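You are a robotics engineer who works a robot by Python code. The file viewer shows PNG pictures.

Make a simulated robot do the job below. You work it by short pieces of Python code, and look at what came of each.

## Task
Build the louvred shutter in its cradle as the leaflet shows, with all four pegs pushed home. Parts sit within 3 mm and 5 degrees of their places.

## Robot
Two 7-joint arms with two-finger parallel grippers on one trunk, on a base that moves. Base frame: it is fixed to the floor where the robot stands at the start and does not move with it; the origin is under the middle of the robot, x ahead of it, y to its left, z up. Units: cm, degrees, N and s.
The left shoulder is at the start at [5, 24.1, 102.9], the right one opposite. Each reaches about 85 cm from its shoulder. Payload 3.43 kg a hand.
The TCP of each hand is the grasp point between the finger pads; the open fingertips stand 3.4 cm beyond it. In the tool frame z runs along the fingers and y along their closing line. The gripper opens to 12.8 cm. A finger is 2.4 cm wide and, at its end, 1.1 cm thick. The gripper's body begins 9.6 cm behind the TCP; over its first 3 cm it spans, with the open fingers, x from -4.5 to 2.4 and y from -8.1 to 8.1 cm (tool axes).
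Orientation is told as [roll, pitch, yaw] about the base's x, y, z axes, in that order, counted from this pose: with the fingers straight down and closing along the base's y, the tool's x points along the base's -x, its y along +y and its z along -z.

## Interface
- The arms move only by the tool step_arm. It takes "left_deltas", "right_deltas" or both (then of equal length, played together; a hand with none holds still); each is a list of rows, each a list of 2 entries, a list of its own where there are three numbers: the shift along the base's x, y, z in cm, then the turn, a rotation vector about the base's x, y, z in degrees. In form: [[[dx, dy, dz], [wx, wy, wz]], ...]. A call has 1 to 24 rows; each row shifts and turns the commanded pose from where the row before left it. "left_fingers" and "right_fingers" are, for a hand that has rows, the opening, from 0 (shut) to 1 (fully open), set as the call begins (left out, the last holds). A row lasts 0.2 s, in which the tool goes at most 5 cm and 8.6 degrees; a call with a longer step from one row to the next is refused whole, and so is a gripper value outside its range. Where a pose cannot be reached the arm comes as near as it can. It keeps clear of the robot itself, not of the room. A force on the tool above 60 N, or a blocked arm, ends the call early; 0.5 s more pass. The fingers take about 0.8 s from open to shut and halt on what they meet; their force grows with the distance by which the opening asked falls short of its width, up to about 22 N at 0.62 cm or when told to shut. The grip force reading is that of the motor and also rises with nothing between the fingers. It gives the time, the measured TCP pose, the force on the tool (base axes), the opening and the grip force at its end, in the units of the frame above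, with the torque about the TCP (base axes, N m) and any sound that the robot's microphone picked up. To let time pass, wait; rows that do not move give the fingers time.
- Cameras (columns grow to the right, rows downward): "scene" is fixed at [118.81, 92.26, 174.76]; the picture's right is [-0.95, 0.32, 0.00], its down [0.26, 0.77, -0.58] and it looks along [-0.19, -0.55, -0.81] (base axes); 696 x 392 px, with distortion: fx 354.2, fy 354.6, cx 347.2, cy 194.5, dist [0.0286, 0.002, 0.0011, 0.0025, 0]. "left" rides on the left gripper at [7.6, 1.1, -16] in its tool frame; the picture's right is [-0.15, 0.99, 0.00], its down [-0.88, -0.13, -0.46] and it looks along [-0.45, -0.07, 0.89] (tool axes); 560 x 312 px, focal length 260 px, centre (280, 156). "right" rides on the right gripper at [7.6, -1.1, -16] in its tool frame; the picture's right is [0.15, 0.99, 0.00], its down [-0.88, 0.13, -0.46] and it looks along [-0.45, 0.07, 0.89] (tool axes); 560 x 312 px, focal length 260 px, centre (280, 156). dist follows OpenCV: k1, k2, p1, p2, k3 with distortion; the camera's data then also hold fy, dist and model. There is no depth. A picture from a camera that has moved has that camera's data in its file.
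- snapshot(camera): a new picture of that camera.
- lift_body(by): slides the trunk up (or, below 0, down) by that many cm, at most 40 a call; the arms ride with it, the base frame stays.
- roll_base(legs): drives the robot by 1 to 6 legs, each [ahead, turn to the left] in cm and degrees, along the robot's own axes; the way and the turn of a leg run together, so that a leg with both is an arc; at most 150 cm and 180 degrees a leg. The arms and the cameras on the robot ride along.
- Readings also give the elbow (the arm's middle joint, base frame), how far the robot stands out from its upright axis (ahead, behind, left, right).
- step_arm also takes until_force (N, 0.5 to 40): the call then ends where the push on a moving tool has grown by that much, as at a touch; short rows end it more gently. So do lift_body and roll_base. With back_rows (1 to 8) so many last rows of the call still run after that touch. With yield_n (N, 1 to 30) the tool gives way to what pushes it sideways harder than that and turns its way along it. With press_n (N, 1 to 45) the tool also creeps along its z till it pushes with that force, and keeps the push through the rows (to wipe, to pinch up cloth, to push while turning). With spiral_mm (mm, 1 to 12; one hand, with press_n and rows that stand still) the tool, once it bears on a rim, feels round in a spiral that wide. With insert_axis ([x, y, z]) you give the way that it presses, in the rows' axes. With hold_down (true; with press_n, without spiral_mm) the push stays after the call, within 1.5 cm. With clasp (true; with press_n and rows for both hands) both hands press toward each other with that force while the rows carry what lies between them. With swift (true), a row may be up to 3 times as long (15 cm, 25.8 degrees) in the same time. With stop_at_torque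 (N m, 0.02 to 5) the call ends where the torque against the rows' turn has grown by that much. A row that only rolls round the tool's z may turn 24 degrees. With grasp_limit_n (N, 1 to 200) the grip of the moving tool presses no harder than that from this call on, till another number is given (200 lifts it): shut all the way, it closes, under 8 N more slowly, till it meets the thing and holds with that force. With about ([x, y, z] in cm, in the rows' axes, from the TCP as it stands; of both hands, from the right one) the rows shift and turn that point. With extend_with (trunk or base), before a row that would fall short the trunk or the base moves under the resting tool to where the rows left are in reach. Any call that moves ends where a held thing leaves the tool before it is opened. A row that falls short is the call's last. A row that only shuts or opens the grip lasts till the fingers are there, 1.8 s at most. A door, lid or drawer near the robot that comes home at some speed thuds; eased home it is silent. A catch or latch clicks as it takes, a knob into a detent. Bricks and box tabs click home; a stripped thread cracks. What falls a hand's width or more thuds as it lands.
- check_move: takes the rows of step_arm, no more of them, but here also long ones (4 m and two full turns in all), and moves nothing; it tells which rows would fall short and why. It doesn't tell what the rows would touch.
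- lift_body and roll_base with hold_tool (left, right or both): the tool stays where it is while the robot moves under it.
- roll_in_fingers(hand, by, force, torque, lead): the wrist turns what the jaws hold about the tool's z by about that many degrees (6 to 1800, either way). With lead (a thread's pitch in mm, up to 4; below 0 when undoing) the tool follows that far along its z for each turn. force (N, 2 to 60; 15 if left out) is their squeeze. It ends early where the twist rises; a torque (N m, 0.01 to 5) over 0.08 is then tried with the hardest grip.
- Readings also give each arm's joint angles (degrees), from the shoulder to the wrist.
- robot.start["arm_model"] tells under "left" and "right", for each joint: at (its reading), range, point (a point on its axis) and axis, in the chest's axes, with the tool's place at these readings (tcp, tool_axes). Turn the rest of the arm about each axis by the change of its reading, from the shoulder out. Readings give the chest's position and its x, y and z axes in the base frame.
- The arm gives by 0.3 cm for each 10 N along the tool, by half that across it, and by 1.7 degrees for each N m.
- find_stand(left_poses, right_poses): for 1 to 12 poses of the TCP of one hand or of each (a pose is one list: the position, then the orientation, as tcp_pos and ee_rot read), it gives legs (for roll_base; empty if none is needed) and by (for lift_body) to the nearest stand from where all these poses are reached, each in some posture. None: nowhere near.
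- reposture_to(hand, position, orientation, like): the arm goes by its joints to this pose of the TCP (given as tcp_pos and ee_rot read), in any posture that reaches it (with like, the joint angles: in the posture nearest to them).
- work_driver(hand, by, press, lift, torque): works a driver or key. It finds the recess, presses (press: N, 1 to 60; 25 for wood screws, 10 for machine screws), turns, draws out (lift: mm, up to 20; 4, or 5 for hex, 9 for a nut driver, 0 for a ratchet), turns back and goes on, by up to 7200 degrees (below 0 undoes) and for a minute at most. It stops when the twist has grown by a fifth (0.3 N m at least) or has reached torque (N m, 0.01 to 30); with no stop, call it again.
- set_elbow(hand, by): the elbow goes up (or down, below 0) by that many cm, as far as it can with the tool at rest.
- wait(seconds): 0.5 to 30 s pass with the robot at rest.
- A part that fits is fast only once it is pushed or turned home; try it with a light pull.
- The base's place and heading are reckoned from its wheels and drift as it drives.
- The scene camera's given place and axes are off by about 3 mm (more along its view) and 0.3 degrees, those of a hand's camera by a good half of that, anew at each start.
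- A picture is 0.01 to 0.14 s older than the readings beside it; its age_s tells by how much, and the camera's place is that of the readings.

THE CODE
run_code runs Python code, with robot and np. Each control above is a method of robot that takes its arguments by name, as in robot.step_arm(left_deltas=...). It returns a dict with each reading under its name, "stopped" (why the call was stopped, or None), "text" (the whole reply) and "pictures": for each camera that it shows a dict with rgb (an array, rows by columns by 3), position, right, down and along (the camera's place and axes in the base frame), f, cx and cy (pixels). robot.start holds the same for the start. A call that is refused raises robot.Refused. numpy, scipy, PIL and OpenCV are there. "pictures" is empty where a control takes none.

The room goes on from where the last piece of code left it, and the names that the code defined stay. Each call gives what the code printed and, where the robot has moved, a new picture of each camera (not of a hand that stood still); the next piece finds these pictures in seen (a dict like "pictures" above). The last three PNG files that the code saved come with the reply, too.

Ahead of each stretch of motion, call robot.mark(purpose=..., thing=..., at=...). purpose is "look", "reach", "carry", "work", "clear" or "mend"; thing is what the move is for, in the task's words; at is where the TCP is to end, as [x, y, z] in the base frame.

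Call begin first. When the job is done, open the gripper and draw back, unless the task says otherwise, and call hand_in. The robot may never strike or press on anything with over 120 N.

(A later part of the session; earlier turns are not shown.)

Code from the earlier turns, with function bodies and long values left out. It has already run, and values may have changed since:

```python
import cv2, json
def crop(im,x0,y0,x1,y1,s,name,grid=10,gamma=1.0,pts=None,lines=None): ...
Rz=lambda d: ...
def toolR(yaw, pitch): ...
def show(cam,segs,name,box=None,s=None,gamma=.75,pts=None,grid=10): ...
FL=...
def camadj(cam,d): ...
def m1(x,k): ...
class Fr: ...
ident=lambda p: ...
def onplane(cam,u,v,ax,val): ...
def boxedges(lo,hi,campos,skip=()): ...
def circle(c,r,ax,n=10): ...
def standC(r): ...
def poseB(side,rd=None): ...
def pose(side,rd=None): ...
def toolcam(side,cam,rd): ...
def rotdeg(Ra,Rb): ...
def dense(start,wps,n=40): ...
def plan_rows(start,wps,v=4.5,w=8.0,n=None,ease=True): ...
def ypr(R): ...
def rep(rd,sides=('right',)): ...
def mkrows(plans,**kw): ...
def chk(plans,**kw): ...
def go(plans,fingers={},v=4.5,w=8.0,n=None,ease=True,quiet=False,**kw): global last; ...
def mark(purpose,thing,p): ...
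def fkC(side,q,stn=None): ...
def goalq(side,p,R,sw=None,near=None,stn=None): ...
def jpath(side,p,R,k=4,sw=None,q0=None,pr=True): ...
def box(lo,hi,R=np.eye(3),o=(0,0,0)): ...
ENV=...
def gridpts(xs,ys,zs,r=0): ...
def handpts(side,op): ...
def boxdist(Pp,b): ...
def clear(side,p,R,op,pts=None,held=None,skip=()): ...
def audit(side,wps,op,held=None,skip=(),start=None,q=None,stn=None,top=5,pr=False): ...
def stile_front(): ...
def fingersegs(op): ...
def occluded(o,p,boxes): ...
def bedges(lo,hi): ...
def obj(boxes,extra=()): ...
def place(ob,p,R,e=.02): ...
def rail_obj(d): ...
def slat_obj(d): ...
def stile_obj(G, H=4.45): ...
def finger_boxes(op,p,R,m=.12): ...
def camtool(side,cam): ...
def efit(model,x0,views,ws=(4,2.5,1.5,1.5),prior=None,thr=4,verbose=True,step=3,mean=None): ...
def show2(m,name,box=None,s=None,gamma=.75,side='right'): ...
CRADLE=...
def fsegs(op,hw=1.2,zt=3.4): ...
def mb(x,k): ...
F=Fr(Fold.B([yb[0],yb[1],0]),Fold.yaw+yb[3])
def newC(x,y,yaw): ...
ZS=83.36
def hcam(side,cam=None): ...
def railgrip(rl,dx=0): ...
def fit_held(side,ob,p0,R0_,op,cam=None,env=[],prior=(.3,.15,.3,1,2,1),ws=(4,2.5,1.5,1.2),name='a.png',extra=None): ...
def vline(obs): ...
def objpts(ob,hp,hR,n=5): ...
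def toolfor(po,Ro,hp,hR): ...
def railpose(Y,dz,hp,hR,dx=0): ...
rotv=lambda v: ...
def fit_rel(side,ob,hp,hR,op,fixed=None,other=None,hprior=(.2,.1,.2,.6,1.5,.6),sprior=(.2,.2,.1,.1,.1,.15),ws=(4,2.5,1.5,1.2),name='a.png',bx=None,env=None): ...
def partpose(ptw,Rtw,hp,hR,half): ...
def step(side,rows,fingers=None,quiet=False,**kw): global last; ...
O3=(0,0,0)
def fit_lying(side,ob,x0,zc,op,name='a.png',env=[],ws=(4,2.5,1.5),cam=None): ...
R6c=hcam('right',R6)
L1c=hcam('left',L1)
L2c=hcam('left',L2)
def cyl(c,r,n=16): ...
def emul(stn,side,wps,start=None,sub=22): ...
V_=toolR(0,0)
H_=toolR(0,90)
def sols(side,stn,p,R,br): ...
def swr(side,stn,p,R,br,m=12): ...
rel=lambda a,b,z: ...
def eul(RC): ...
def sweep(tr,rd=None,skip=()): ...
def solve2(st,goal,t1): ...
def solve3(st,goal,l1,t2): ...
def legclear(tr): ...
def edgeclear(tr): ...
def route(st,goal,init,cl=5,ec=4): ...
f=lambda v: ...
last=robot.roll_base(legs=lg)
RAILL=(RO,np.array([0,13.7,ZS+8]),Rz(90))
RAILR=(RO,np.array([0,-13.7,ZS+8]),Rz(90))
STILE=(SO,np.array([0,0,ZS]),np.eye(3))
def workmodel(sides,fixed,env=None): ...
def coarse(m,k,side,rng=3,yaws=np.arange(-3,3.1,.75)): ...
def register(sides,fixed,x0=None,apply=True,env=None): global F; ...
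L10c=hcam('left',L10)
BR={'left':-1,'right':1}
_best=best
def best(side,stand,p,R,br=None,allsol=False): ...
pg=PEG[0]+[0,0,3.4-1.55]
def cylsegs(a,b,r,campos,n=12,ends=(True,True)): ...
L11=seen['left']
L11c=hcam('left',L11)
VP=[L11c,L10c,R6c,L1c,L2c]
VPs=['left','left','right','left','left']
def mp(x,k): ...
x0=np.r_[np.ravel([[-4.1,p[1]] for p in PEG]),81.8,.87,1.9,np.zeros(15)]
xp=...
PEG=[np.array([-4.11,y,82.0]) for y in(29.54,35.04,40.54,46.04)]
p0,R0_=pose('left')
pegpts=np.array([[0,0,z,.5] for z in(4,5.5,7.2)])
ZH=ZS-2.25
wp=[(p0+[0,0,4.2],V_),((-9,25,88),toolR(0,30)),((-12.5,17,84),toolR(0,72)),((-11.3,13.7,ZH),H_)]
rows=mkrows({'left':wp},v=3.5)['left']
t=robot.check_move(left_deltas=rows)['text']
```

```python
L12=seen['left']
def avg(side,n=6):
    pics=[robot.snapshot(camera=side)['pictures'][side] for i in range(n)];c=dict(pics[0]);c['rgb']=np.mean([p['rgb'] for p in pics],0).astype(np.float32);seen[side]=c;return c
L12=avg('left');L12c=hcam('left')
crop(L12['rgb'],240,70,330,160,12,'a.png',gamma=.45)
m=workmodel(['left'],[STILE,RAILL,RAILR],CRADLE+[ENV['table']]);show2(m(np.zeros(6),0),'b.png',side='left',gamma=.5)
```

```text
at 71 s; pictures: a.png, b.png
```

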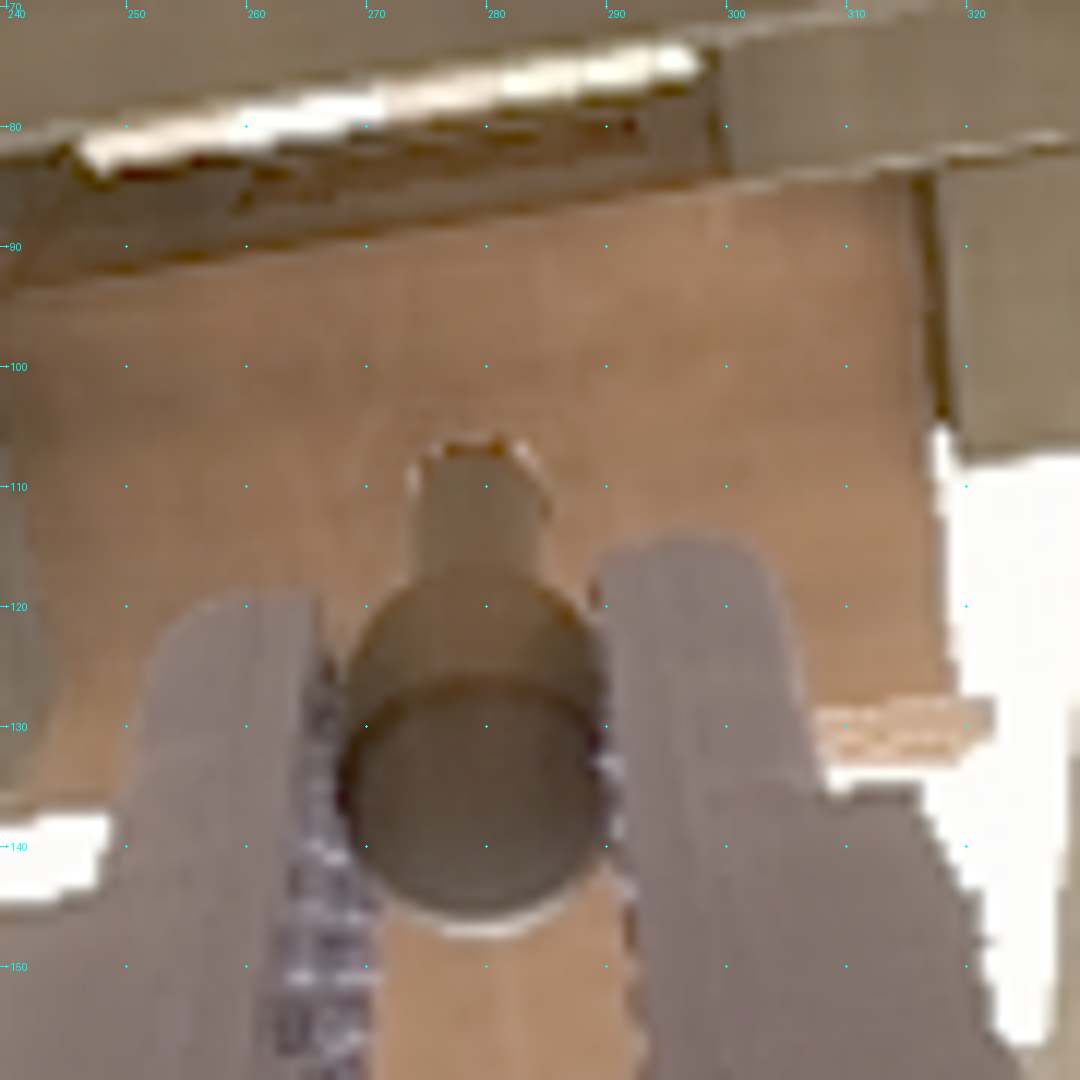

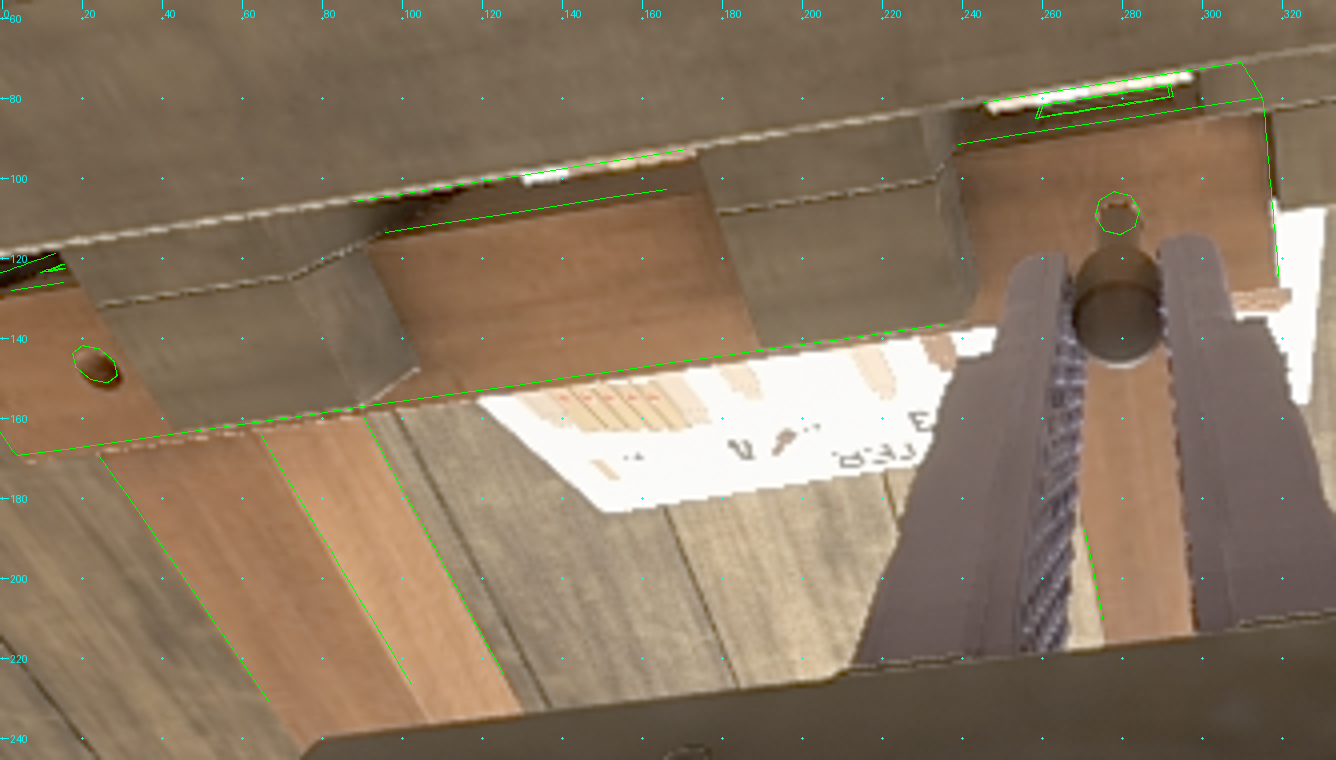

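```python
def fit_peg(side,pk,fixed,op,name='a.png',env=None,x0=None,wprior=(.15,.2,.2,.15,.1,.1),ws=(4,2.5,1.5,1.2),pprior=(.2,.1,.05,.5,.3,.03,.1,.05,.3),bx=None):
    """pk: head-top centre (tool frame, 3), tilt x,y (deg), head r, head len, shank r, shank len"""
    wm=workmodel([side],fixed,CRADLE+[ENV['table']] if env is None else env);pt,Rt=camtool(side,F.cam(seen[side]))
    def m(x,k):
        c,S,B=wm(x[:6],0);q=x[6:];a=pt+Rt@q[:3];ax=Rt@np.array([np.radians(q[3]),np.radians(q[4]),1]);ax/=np.linalg.norm(ax)
        b=a+ax*q[6];e=b+ax*q[8]
        S2=cylsegs(a,b,q[5],c['position'],n=16)+cylsegs(b+ax*1.4,e,q[7],c['position'],n=8,ends=(False,True))
        hb=[box((-.58,-.58,.1),(.58,.58,q[6]),Rt@Rz(t),a) for t in(0,30,60)]+[box((-.32,-.32,0),(.32,.32,q[6]+q[8]-.05),Rt@Rz(t),a+[0,0,0]) for t in(0,45)][:2]
        return c,np.r_[S,np.array(S2)],B[:-4]+finger_boxes(op+.25,pt,Rt,.05)+hb
    x=efit(m,np.r_[np.zeros(6) if x0 is None else x0,pk],[dict(side=side)],prior=list(wprior)+list(pprior),ws=ws,step=2,thr=2)
    print('work',x[:6],'peg',x[6:]);print('sd',efit.sd)
    if name: show2(m(x,0),name,side=side,gamma=.5,box=bx or [235,70,335,160])
    Rw=rotv([x[4],x[5],x[3]]);piv=np.array([0,0,ZS]);ptw=piv+Rw.T@(pt-piv-x[:3]);Rtw=Rw.T@Rt;q=x[6:]
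    ax=Rtw@np.array([np.radians(q[3]),np.radians(q[4]),1]);tip=ptw+Rtw@q[:3]+ax*(q[6]+q[8])
    print('tool',ptw,'tip',tip,'axis deg',np.degrees(ax[1:]));fit_peg.m=m;fit_peg.x=x
    return q,ptw,Rtw,tip,ax
pk=np.array([.15,0,1.62,0,0,.85,2.0,.48,3.9])
q,ptw,Rtw,tip,ax=fit_peg('left',pk,[STILE,RAILL,RAILR],1.67)
show2(fit_peg.m(fit_peg.x,0),'b.png',side='left',gamma=.5,box=[0,60,340,240])
```

```text
n,medres [(508, 0.15)]
work [-0.08 -0.03  0.2   0.27  0.05 -0.07] peg [ 0.28 -0.01  1.62  0.08  0.    0.84  1.98  0.48  4.05]
sd [0.02 0.01 0.01 0.09 0.03 0.07 0.03 0.01 0.05 0.44 0.22 0.01 0.08 0.02 0.17]
tool [-11.25  13.87  81.08] tip [-3.6  13.81 80.76] axis deg [-0.34 -0.29]
at 71 s; pictures: a.png, b.png
```

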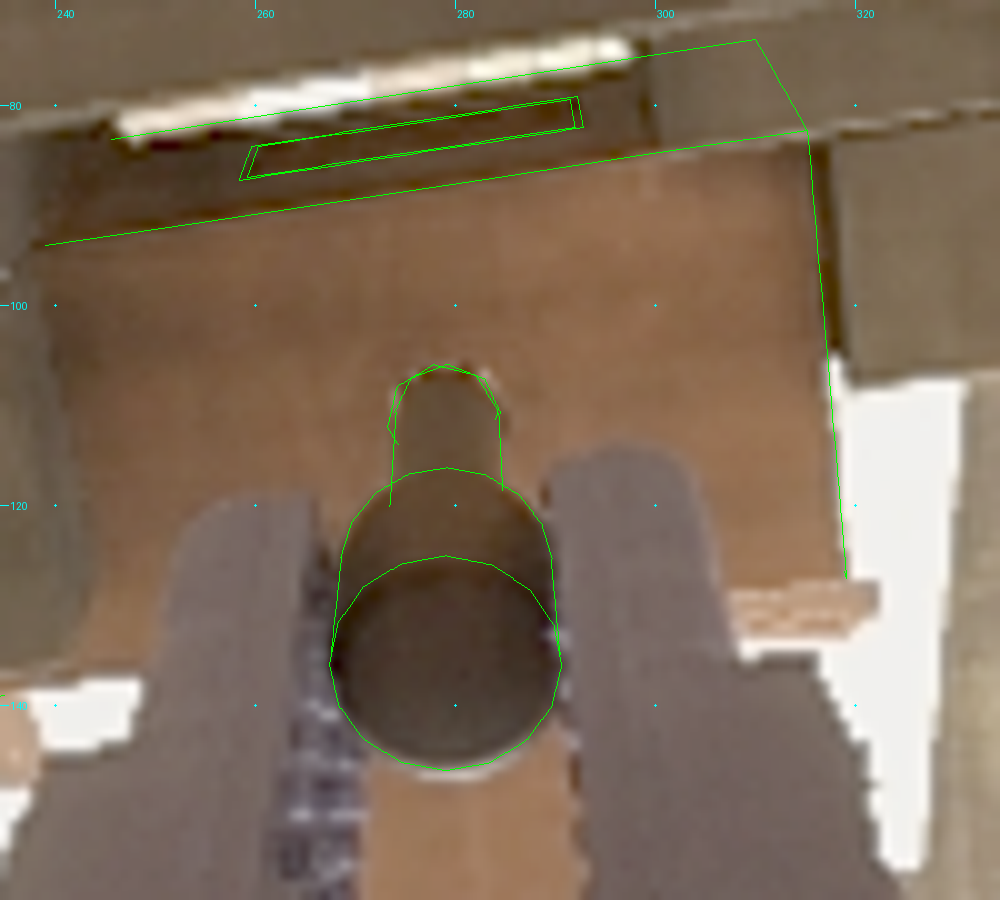

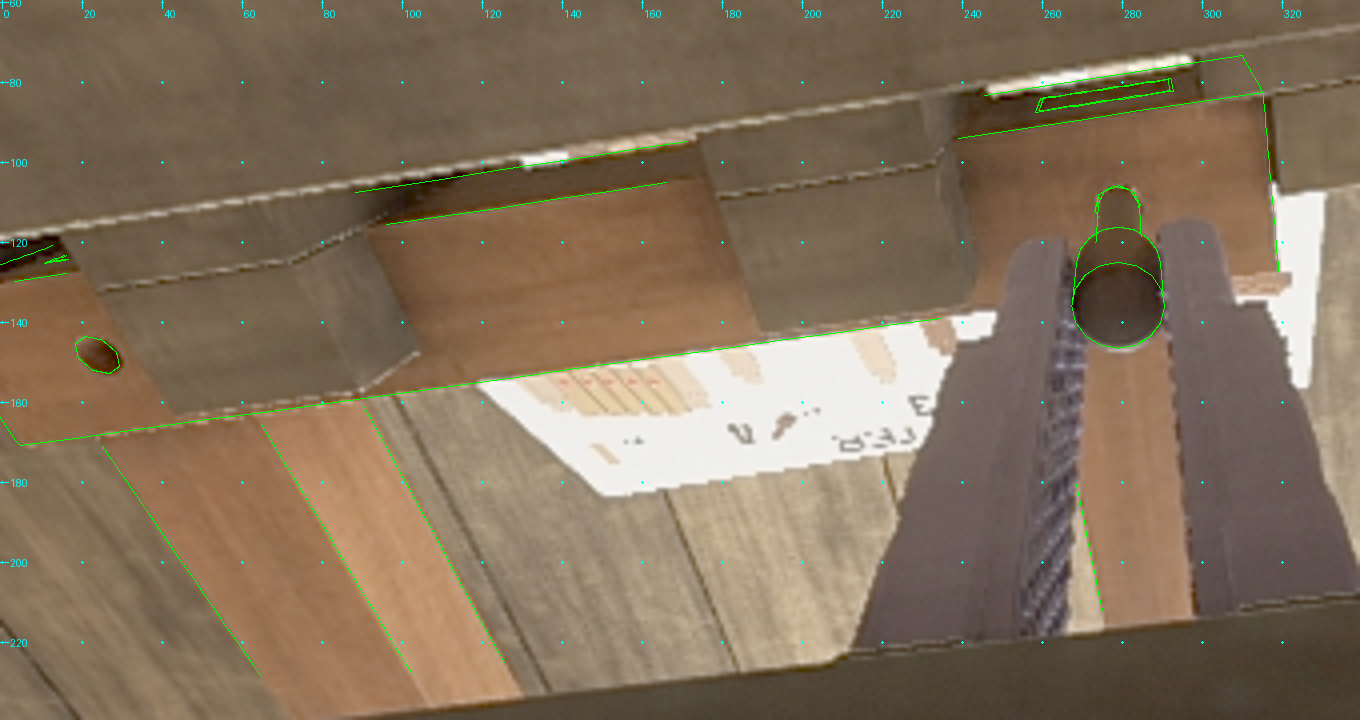

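```python
mark('work','first peg',(-6.2,13.7,ZH+.28))
step('left',[((.3,-.06,.32),(0,-.25,.25)),((.5,0,0),O3),((.5,0,0),O3),((.5,0,0),O3)]+[((.9,0,0),O3)]*4,until_force=8)
L13=avg('left');crop(L13['rgb'],240,70,330,160,10,'a.png',gamma=.45)
```

```text
left t 73.2 p [-6.18 13.79 81.54] ypr [-157.27   89.8   157.2 ] F [-3.38 -0.35 -0.3 ] T [-0.01 -0.04 -0.04] open 1.67 22.2 q [58, 41, -113, 110, -45, -86, 118] elb [-33.  39.  97.] chest z 110.63
  > left joints allow a turn about the tool's z of: [310.0, -60.0]
at 73 s; pictures: scene, left, a.png
```

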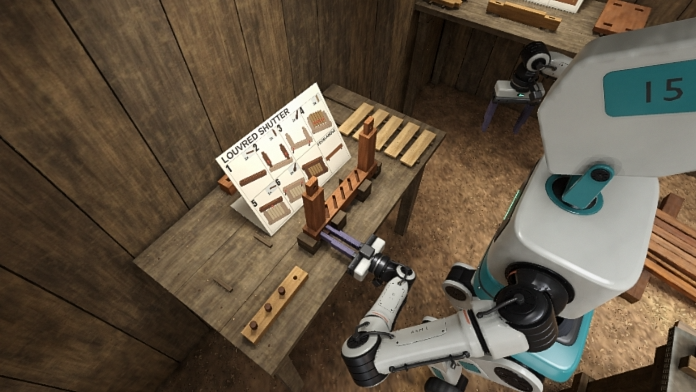

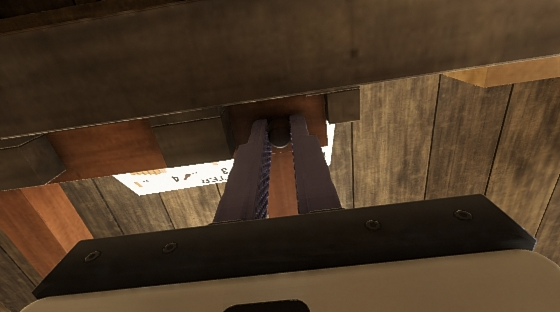

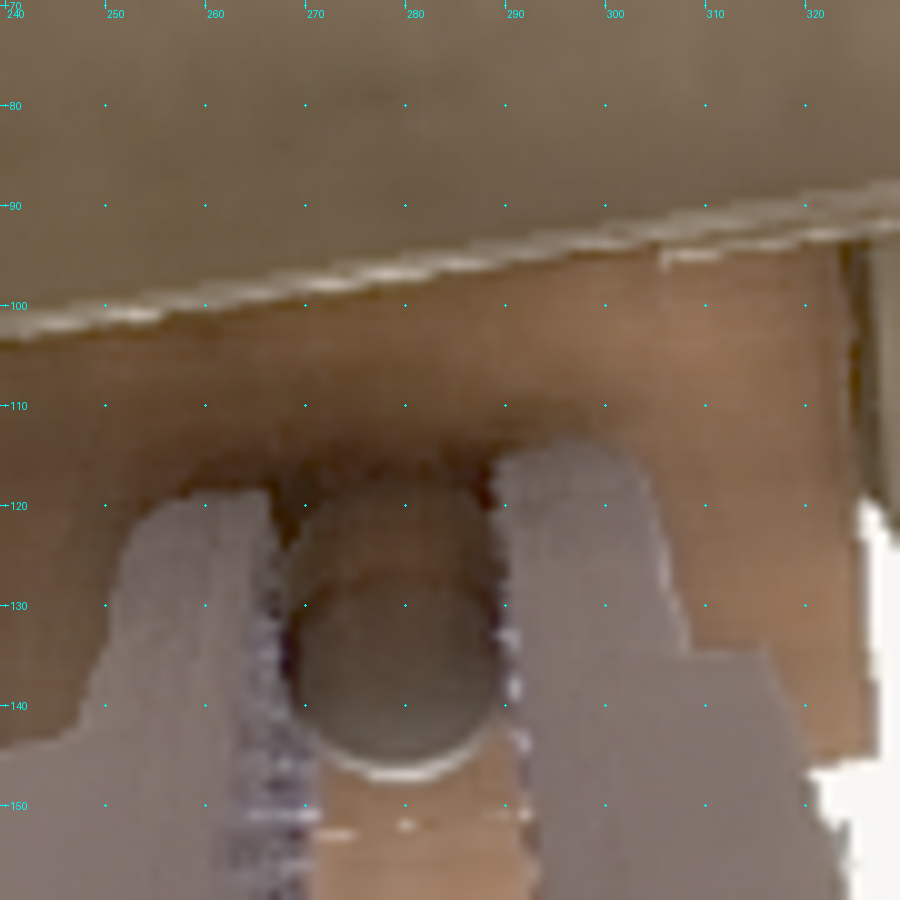

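```python
step('left',[((.2,0,0),O3)]*4,until_force=14)
print(last['text'])
L14=avg('left');crop(L14['rgb'],240,70,330,160,10,'a.png',gamma=.45)
```

```text
STOPPED: stopped in row 4 (left hand): the force on the tool changed by as much as was asked; the commanded pose now lies on the row's line, as far along as the tool got
left t 74.8 p [-6.06 13.71 81.54] ypr [-134.07   89.8   134.4 ] F [-1.7  0.9 -0.4] T [0.01 0.03 0.03] open 1.67 21.7 q [58, 41, -112, 110, -45, -86, 118] elb [-33.  39.  97.] chest z 110.62
  > left joints allow a turn about the tool's z of: [310.0, -60.0]
  > stopped in row 4 (left hand): the force on the tool changed by as much as was asked; the commanded pose now lies on the row's line, as far along as the tool got
t: 74.8
left_tcp_pos: [104.97, 41.84, 81.54]
left_ee_rot: [134.4, -89.8, 172.7]
left_force: [-0.3, 1.9, -0.4]
left_ft_torque: [0.03, 0.01, 0.03]
left_opening: 1.67
left_grasp_force: 21.7
left_joint angles: [57.7, 41.0, -112.5, 109.8, -45.0, -86.1, 118.2]
left_elbow: [108.88, 78.61, 96.81]
right_tcp_pos: [41.8, 26.6, 94.89]
right_ee_rot: [0.1, 0.2, -114.4]
right_force: [-0.5, 1.2, -0.1]
right_ft_torque: [-0.03, 0.01, 0.04]
right_opening: 8.97
right_grasp_force: 0.2
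right_joint angles: [122.5, 100.7, -101.3, 129.7, -80.7, 109.4, -87.7]
right_elbow: [16.55, 39.04, 108.2]
left joints allow a turn about the tool's z of: [310.0, -60.0]
trunk travel left (down, up): [-27.8, 12.3]
robot x, y, heading: [59.35, 73.38, -53.2]
stands out: [56.0, 28.0, 49.8, 61.1]
chest position: [59.33, 73.49, 110.62]
chest axes: [[0.5984, -0.8012, 0.0001], [0.8012, 0.5984, -0.0001], [0.0, 0.0002, 1.0]]
stopped in row 4 (left hand): the force on the tool changed by as much as was asked; the commanded pose now lies on the row's line, as far along as the tool got
at 75 s; pictures: scene, left, a.png
```

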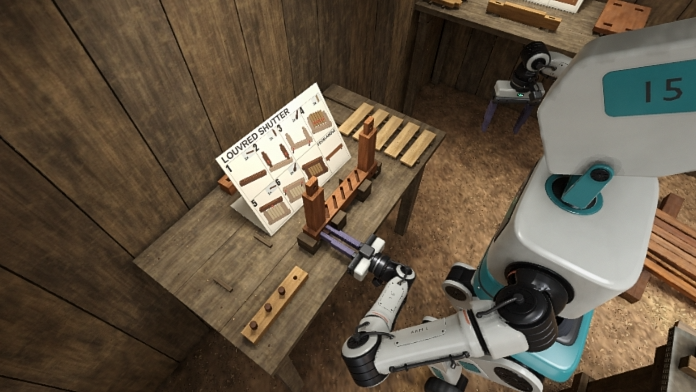

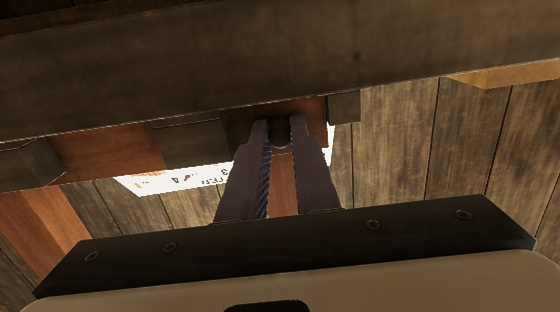

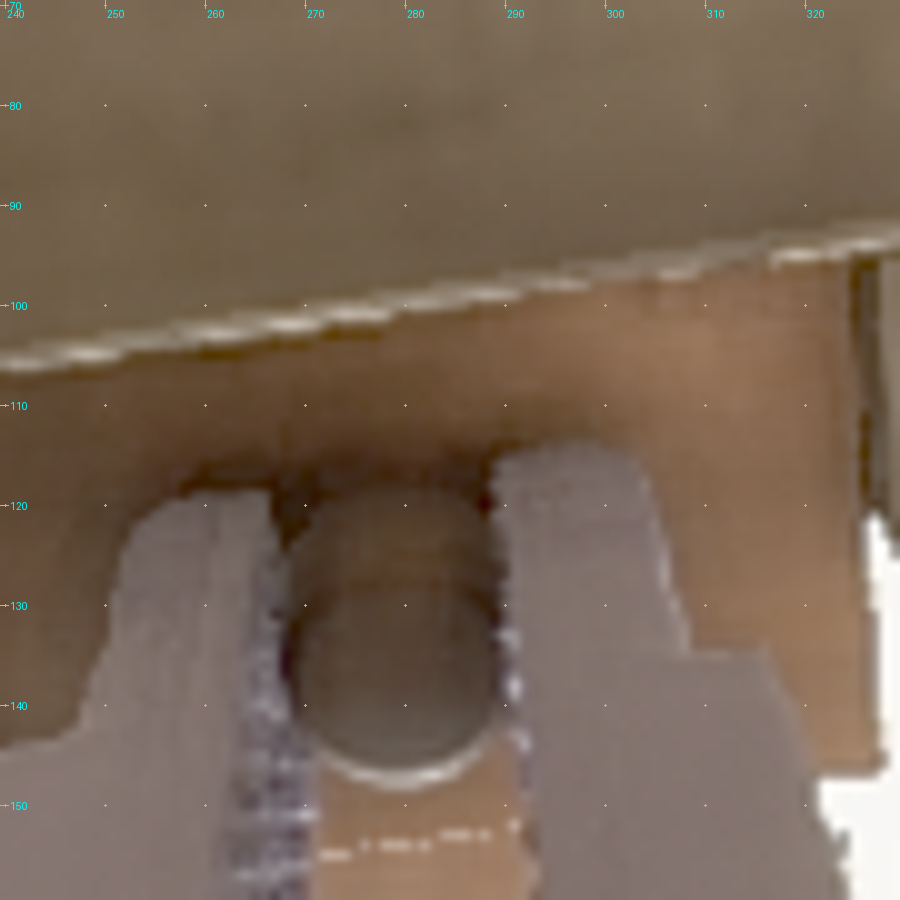

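```python
step('left',[((-.1,0,0),O3)]*4,until_force=5)
L15=avg('left');crop(L15['rgb'],240,70,330,160,10,'a.png',gamma=.45)
```

```text
left t 75.9 p [-6.44 13.81 81.54] ypr [-153.97   89.8   154.2 ] F [-0.28 -0.04 -0.1 ] T [0.03 0.02 0.  ] open 1.67 22.0 q [58, 41, -112, 110, -45, -86, 118] elb [-34.  39.  97.] chest z 110.63
  > left joints allow a turn about the tool's z of: [310.0, -60.0]
at 76 s; pictures: scene, left, a.png
```

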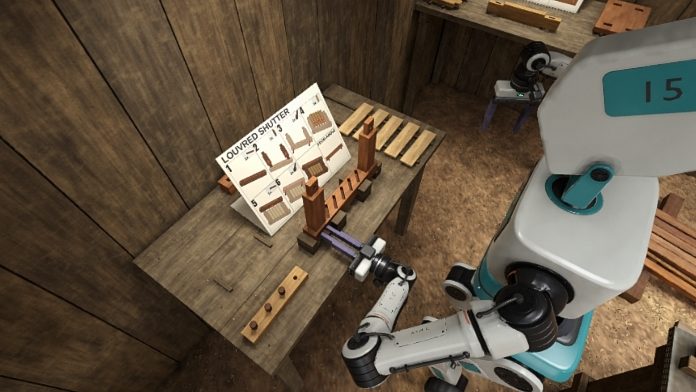

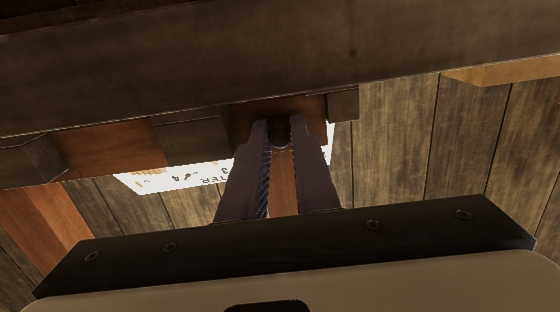

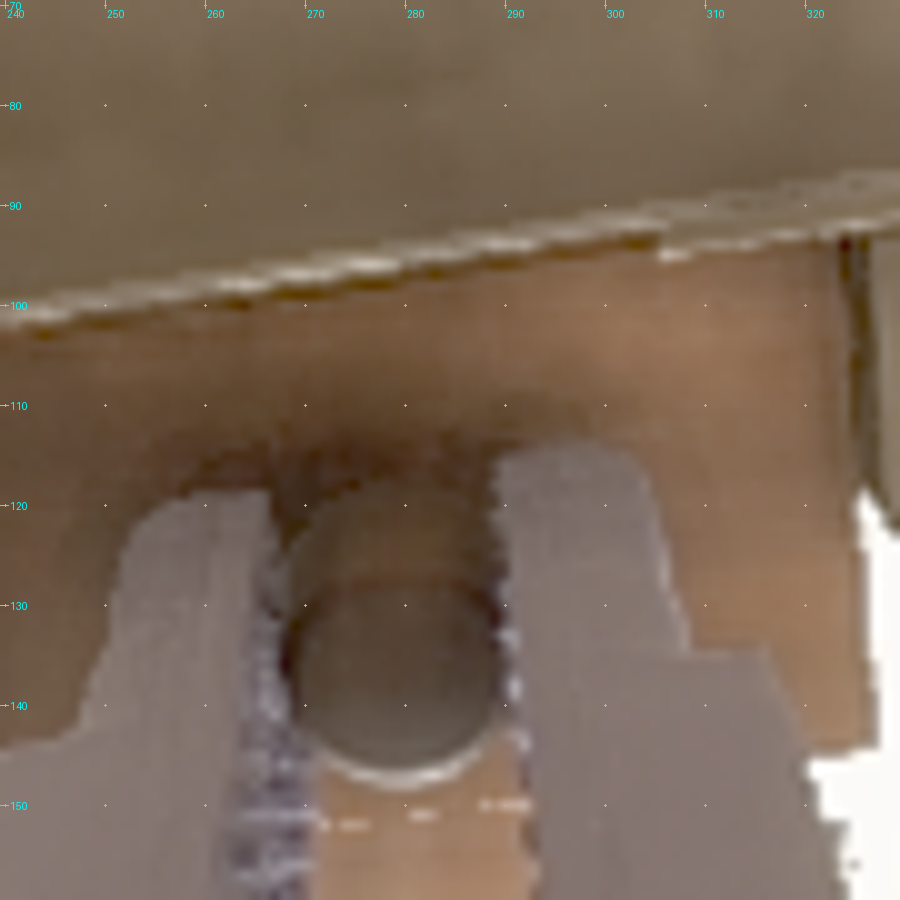

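```python
step('left',[((.3,0,0),O3)]+[((.2,0,0),O3)]*7,until_force=26)
L16=avg('left');crop(L16['rgb'],240,70,330,160,10,'a.png',gamma=.45)
```

```text
STOPPED: stopped in row 8 (left hand): the force on the tool changed by as much as was asked; the commanded pose now lies on the row's line, as far along as the tool got
left t 78.2 p [-6.1  13.61 81.5 ] ypr [-169.07   89.7   169.4 ] F [-5.12  2.33  2.1 ] T [ 0.02 -0.02  0.  ] open 1.67 21.7 q [57, 41, -112, 110, -46, -86, 118] elb [-33.  39.  97.] chest z 110.63
  > left joints allow a turn about the tool's z of: [310.0, -60.0]
  > stopped in row 8 (left hand): the force on the tool changed by as much as was asked; the commanded pose now lies on the row's line, as far along as the tool got
at 78 s; pictures: scene, left, a.png
```

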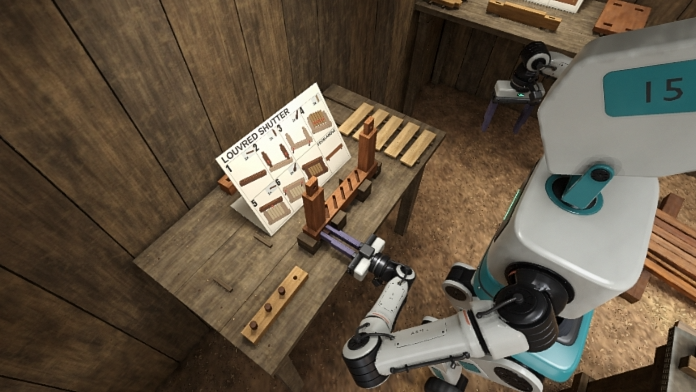

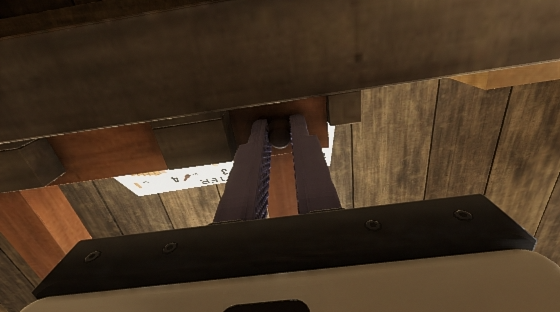

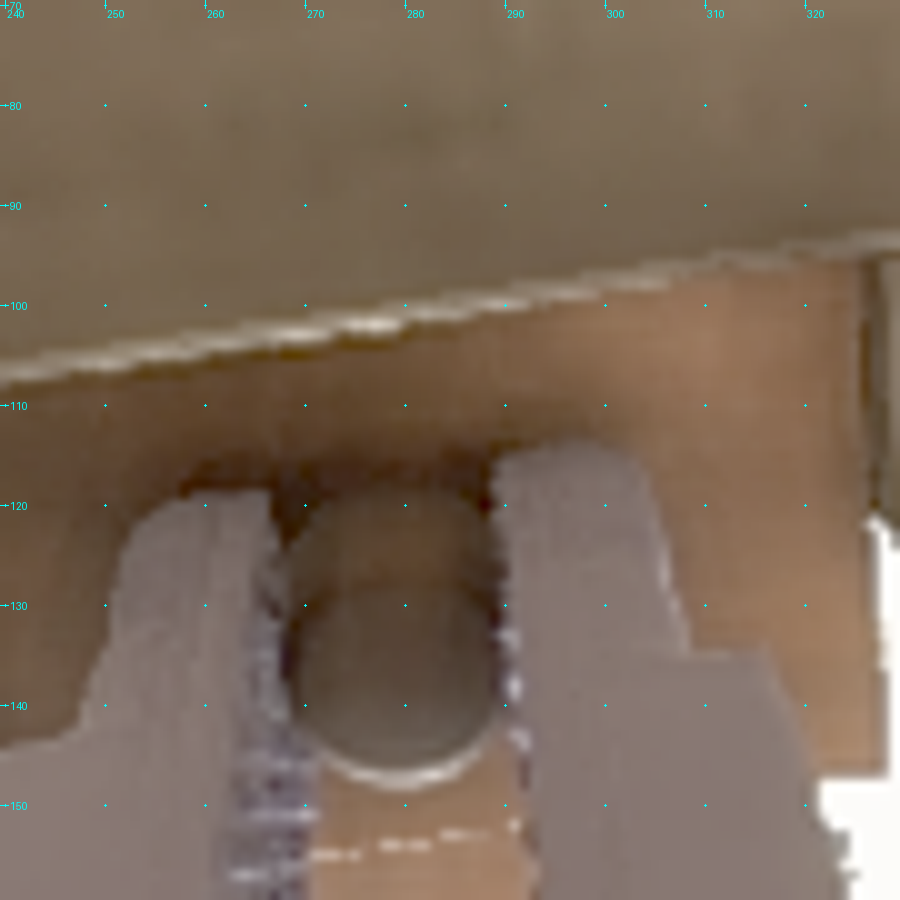

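```python
step('left',[((-.12,0,0),O3)]*3+[(O3,O3)]*2)
L17=avg('left')
def shift(a,b,box):
    x0,y0,x1,y1=box;A=cv2.cvtColor(np.float32(a['rgb'][y0:y1,x0:x1]),cv2.COLOR_RGB2GRAY);B=cv2.cvtColor(np.float32(b['rgb'][y0:y1,x0:x1]),cv2.COLOR_RGB2GRAY)
    return np.round(cv2.findTransformECC(A,B,np.eye(2,3,dtype=np.float32),cv2.MOTION_TRANSLATION)[1][:,2],2)
print('head',shift(L16,L17,(268,122,291,151)),'stile end',shift(L16,L17,(316,105,340,152)))
```

```text
left t 79.2 p [-6.2  13.69 81.67] ypr [-152.57   89.8   152.8 ] F [ 0.56  0.08 -0.2 ] T [-0.02  0.02  0.  ] open 1.67 21.6 q [57, 41, -112, 110, -46, -86, 118] elb [-33.  39.  97.] chest z 110.63
  > left joints allow a turn about the tool's z of: [310.0, -60.0]
head [0.03 0.07] stile end [-0.67 -1.68]
at 79 s; pictures: scene, left
```

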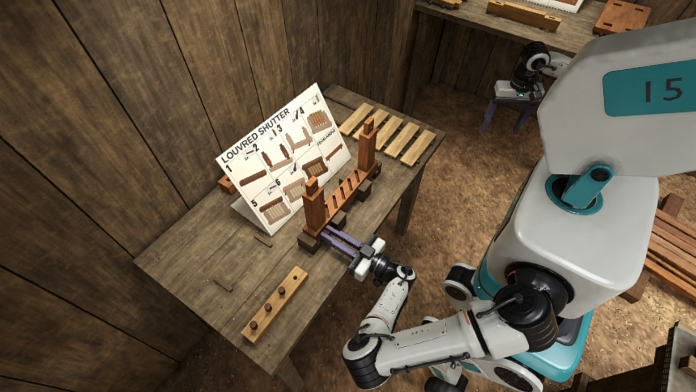

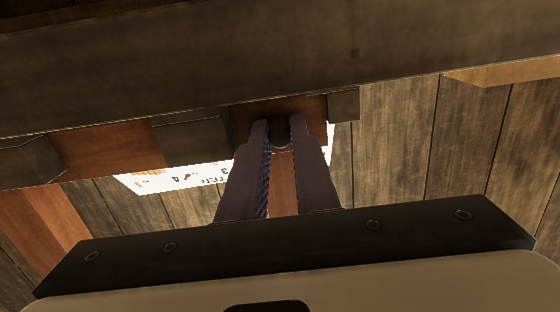

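```python
step('left',[((.2,0,0),O3)]*5,until_force=10)
mark('clear','first peg',(-10,13.7,81.6))
step('left',[(O3,O3)],fingers=.27,quiet=True)
p0,R0_=pose('left');pg=PEG[1]+[0,0,1.85]
ENV['peg1']=box((-4.5,12.85,80.25),(-2.5,14.55,82))
wp=[(p0+[-3.5,0,.3],H_),((-11,22,86),toolR(0,48)),(pg+[-1,-1.5,5],toolR(0,5)),(pg+[0,0,2.3],V_),(pg,V_)]
audit('left',wp,3.5)
rows=mkrows({'left':wp},v=3.5)['left'];t=robot.check_move(left_deltas=rows)['text'];print(t)
if 'every row' in t:
    mark('reach','second peg',pg)
    go({'left':wp},v=3.5)
    L18=avg('left');c=hcam('left');show(c,cyl(PEG[1],.85)+cyl(PEG[2],.85),'a.png',box=[220,70,370,170])
    show(c,cylsegs([-4.5,13.7,ZH],[-2.5,13.7,ZH],.85,c['position']),'b.png',box=[0,150,90,220],gamma=.55)
    crop(L18['rgb'],0,150,90,220,12,'c.png',gamma=.55)
```

```text
STOPPED: stopped in row 5 (left hand): the force on the tool changed by as much as was asked; the commanded pose now lies on the row's line, as far along as the tool got
left t 80.8 p [-6.01 13.74 81.49] ypr [-131.67   89.8   131.9 ] F [-0.98 -0.14 -0.7 ] T [0.06 0.04 0.01] open 1.67 21.9 q [57, 41, -111, 110, -46, -85, 118] elb [-33.  39.  97.] chest z 110.62
  > left joints allow a turn about the tool's z of: [310.0, -60.0]
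  > stopped in row 5 (left hand): the force on the tool changed by as much as was asked; the commanded pose now lies on the row's line, as far along as the tool got
rows 14 margins [34, 30, 22, 15, 10, 8, 8, 11, 17, 25, 36, 36, 34, 33, 34] q end [ 85.  52. -88.  71.  88. -87.  20.]
[(('tip', 'stile'), (0.1, 0)), (('tip', 'blkL'), (0.9, 1)), (('tip', 'endL'), (0.9, 0)), (('tip', 'peg1'), (0.9, 0)), (('tip', 'railL'), (1.1, 0))]
every row is in reach
left t 84.8 p [-3.93 35.04 83.81] ypr [-0.17  0.3  -0.1 ] F [ 0.04  0.22 -0.2 ] T [0.01 0.02 0.  ] open 3.44 0.0 q [91, 52, -98, 72, 93, -83, 20] elb [-33.  43. 111.] chest z 110.66
  > left joints allow a turn about the tool's z of: [190.0, -150.0]
at 85 s; pictures: scene, left, a.png, b.png, c.png
```

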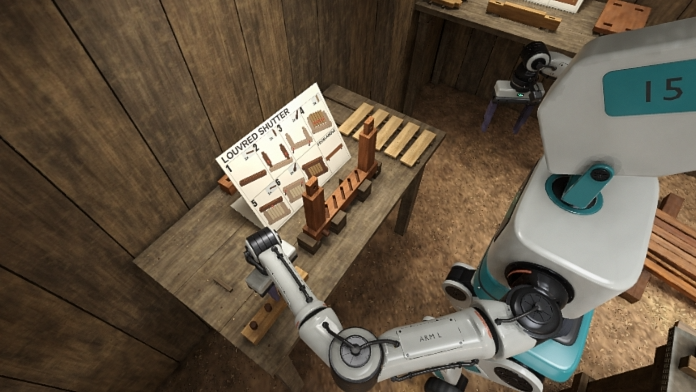

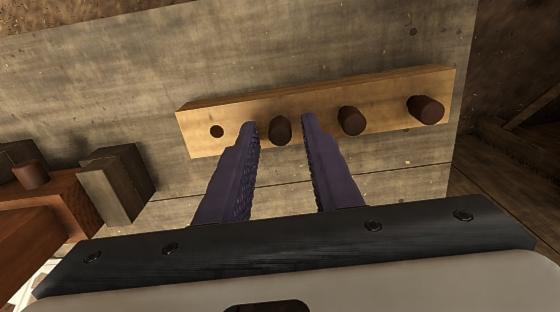

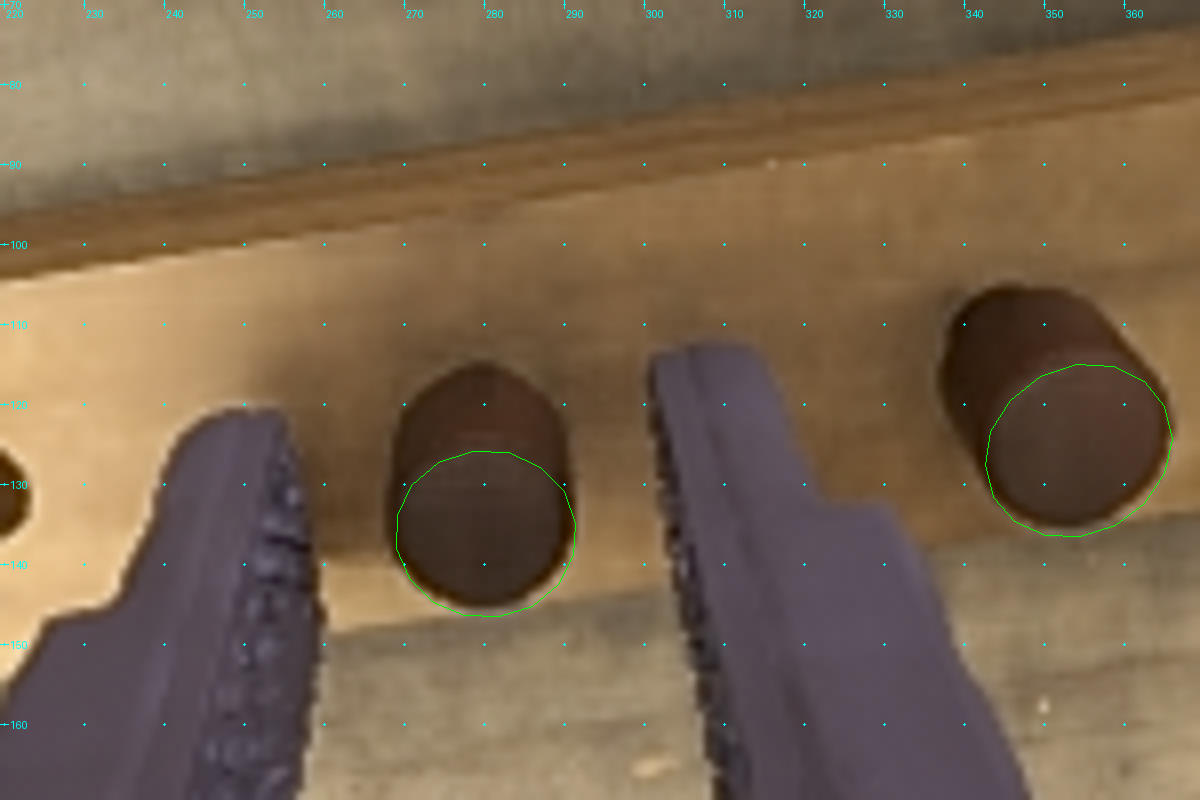

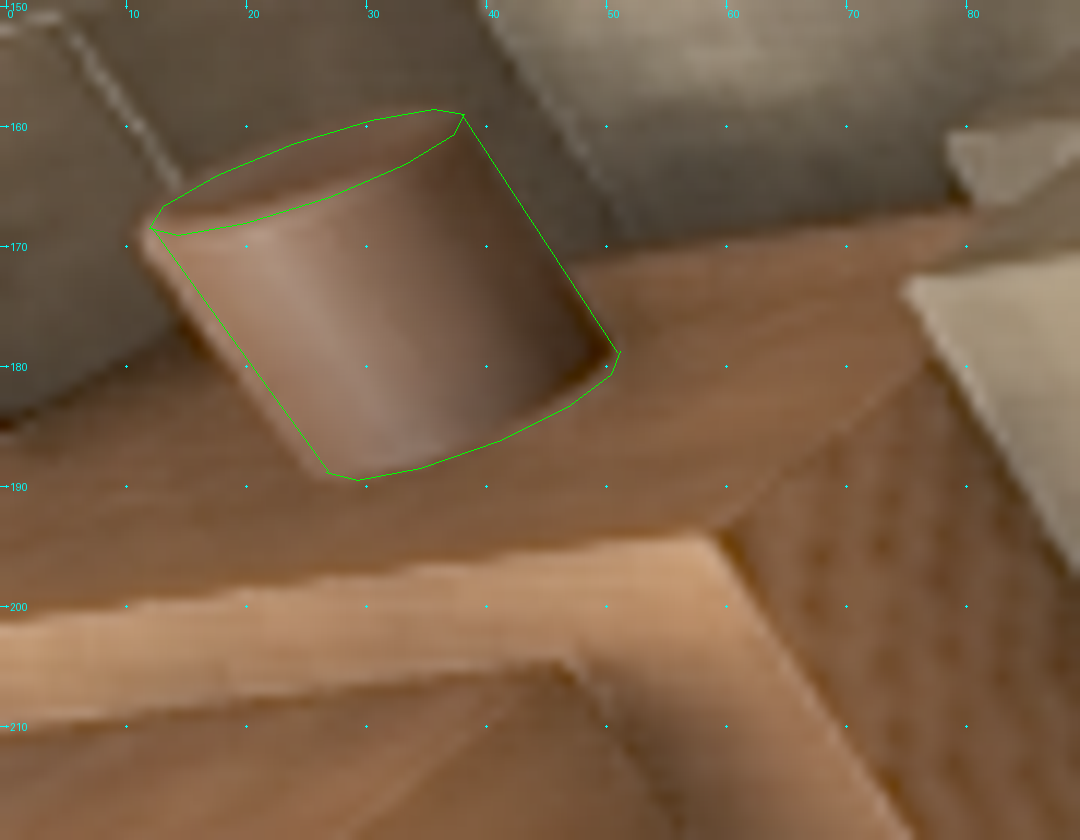

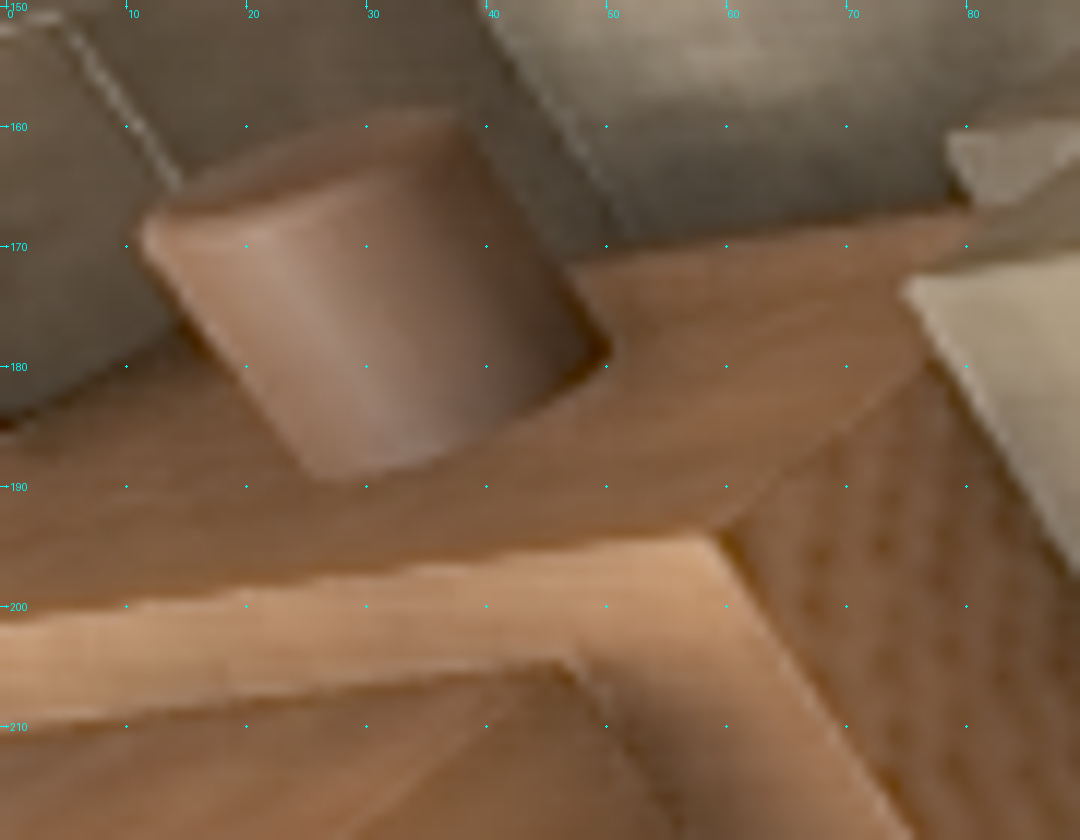

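```python
step('left',[(O3,O3)],fingers=0)
p0,R0_=pose('left');pegpts=np.array([[0,0,z,.5] for z in(4,5.5,7.4)])
wp=[(p0+[0,0,4.2],V_),((-11,26,89),toolR(0,28)),((-16,4,85.5),toolR(0,75)),((-13.5,-11,82.3),toolR(0,88)),((-11.5,-13.7,81.45),H_)]
audit('left',wp,1.7,held=pegpts,skip=('pegs','table'))
rows=mkrows({'left':wp},v=4)['left'];t=robot.check_move(left_deltas=rows+[[(F.R@[2.7,0,0]).tolist(),[0,0,0]]]*2)['text'];print(t)
if 'every row' in t:
    mark('carry','second peg',(-6.3,-13.7,81.45))
    go({'left':wp},v=4)
    L19=avg('left')
    q,ptw,Rtw,tip,ax=fit_peg('left',np.array([.28,0,1.82,0,0,.85,2.0,.48,3.9]),[STILE,RAILL,RAILR],1.67,x0=[0,0,.15,0,0,0])
    crop(L19['rgb'],240,70,330,160,10,'b.png',gamma=.45)
```

```text
left t 85.5 p [-3.93 35.03 83.81] ypr [-0.07  0.3  -0.1 ] F [0.64 0.52 0.3 ] T [0.01 0.   0.02] open 1.66 21.6 q [91, 52, -98, 72, 93, -83, 20] elb [-33.  43. 111.] chest z 110.66
  > left joints allow a turn about the tool's z of: [190.0, -150.0]
rows 16 margins [34, 32, 36, 36, 29, 18, 9, 3, 0, 1, 7, 15, 24, 32, 27, 22, 19] q end [ 37.  -4. -95.  83. -52. -92.  96.]
[(('held', 'stile'), (1.1, 16)), (('held', 'blkR'), (1.1, 14)), (('held', 'railR'), (2.5, 16)), (('held', 'endR'), (3.5, 16)), (('tip', 'blkR'), (3.6, 16))]
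every row is in reach
left t 87.8 p [-14.43  16.    88.03] ypr [ 0.03 50.5  -0.1 ] F [-0.7 -0.1 -0.1] T [ 0.01  0.   -0.01] open 1.66 22.3 q [85, 58, -105, 144, 22, -83, 96] elb [-36.  46. 108.] chest z 110.23
  > left hand out of reach, approached as far as the arm can: row 9 (row 9: joint 4 at its end (1 is at the shoulder); short by 3.9 cm and 8.0 degrees)
  > left joints allow a turn about the tool's z of: [300.0, -160.0]
n,medres [(601, 0.2)]
work [-0.12  0.09  0.22  0.12  0.07  0.02] peg [ 0.29 -0.02  1.82 -0.04  0.02  0.85  1.99  0.46  3.91]
sd [0.03 0.01 0.01 0.09 0.04 0.08 0.03 0.02 0.05 0.46 0.27 0.01 0.09 0.03 0.19]
tool [-14.17  15.98  87.81] tip [-8.39 15.96 82.69] axis deg [ -0.06 -36.4 ]
at 88 s; pictures: scene, left, a.png, b.png
```

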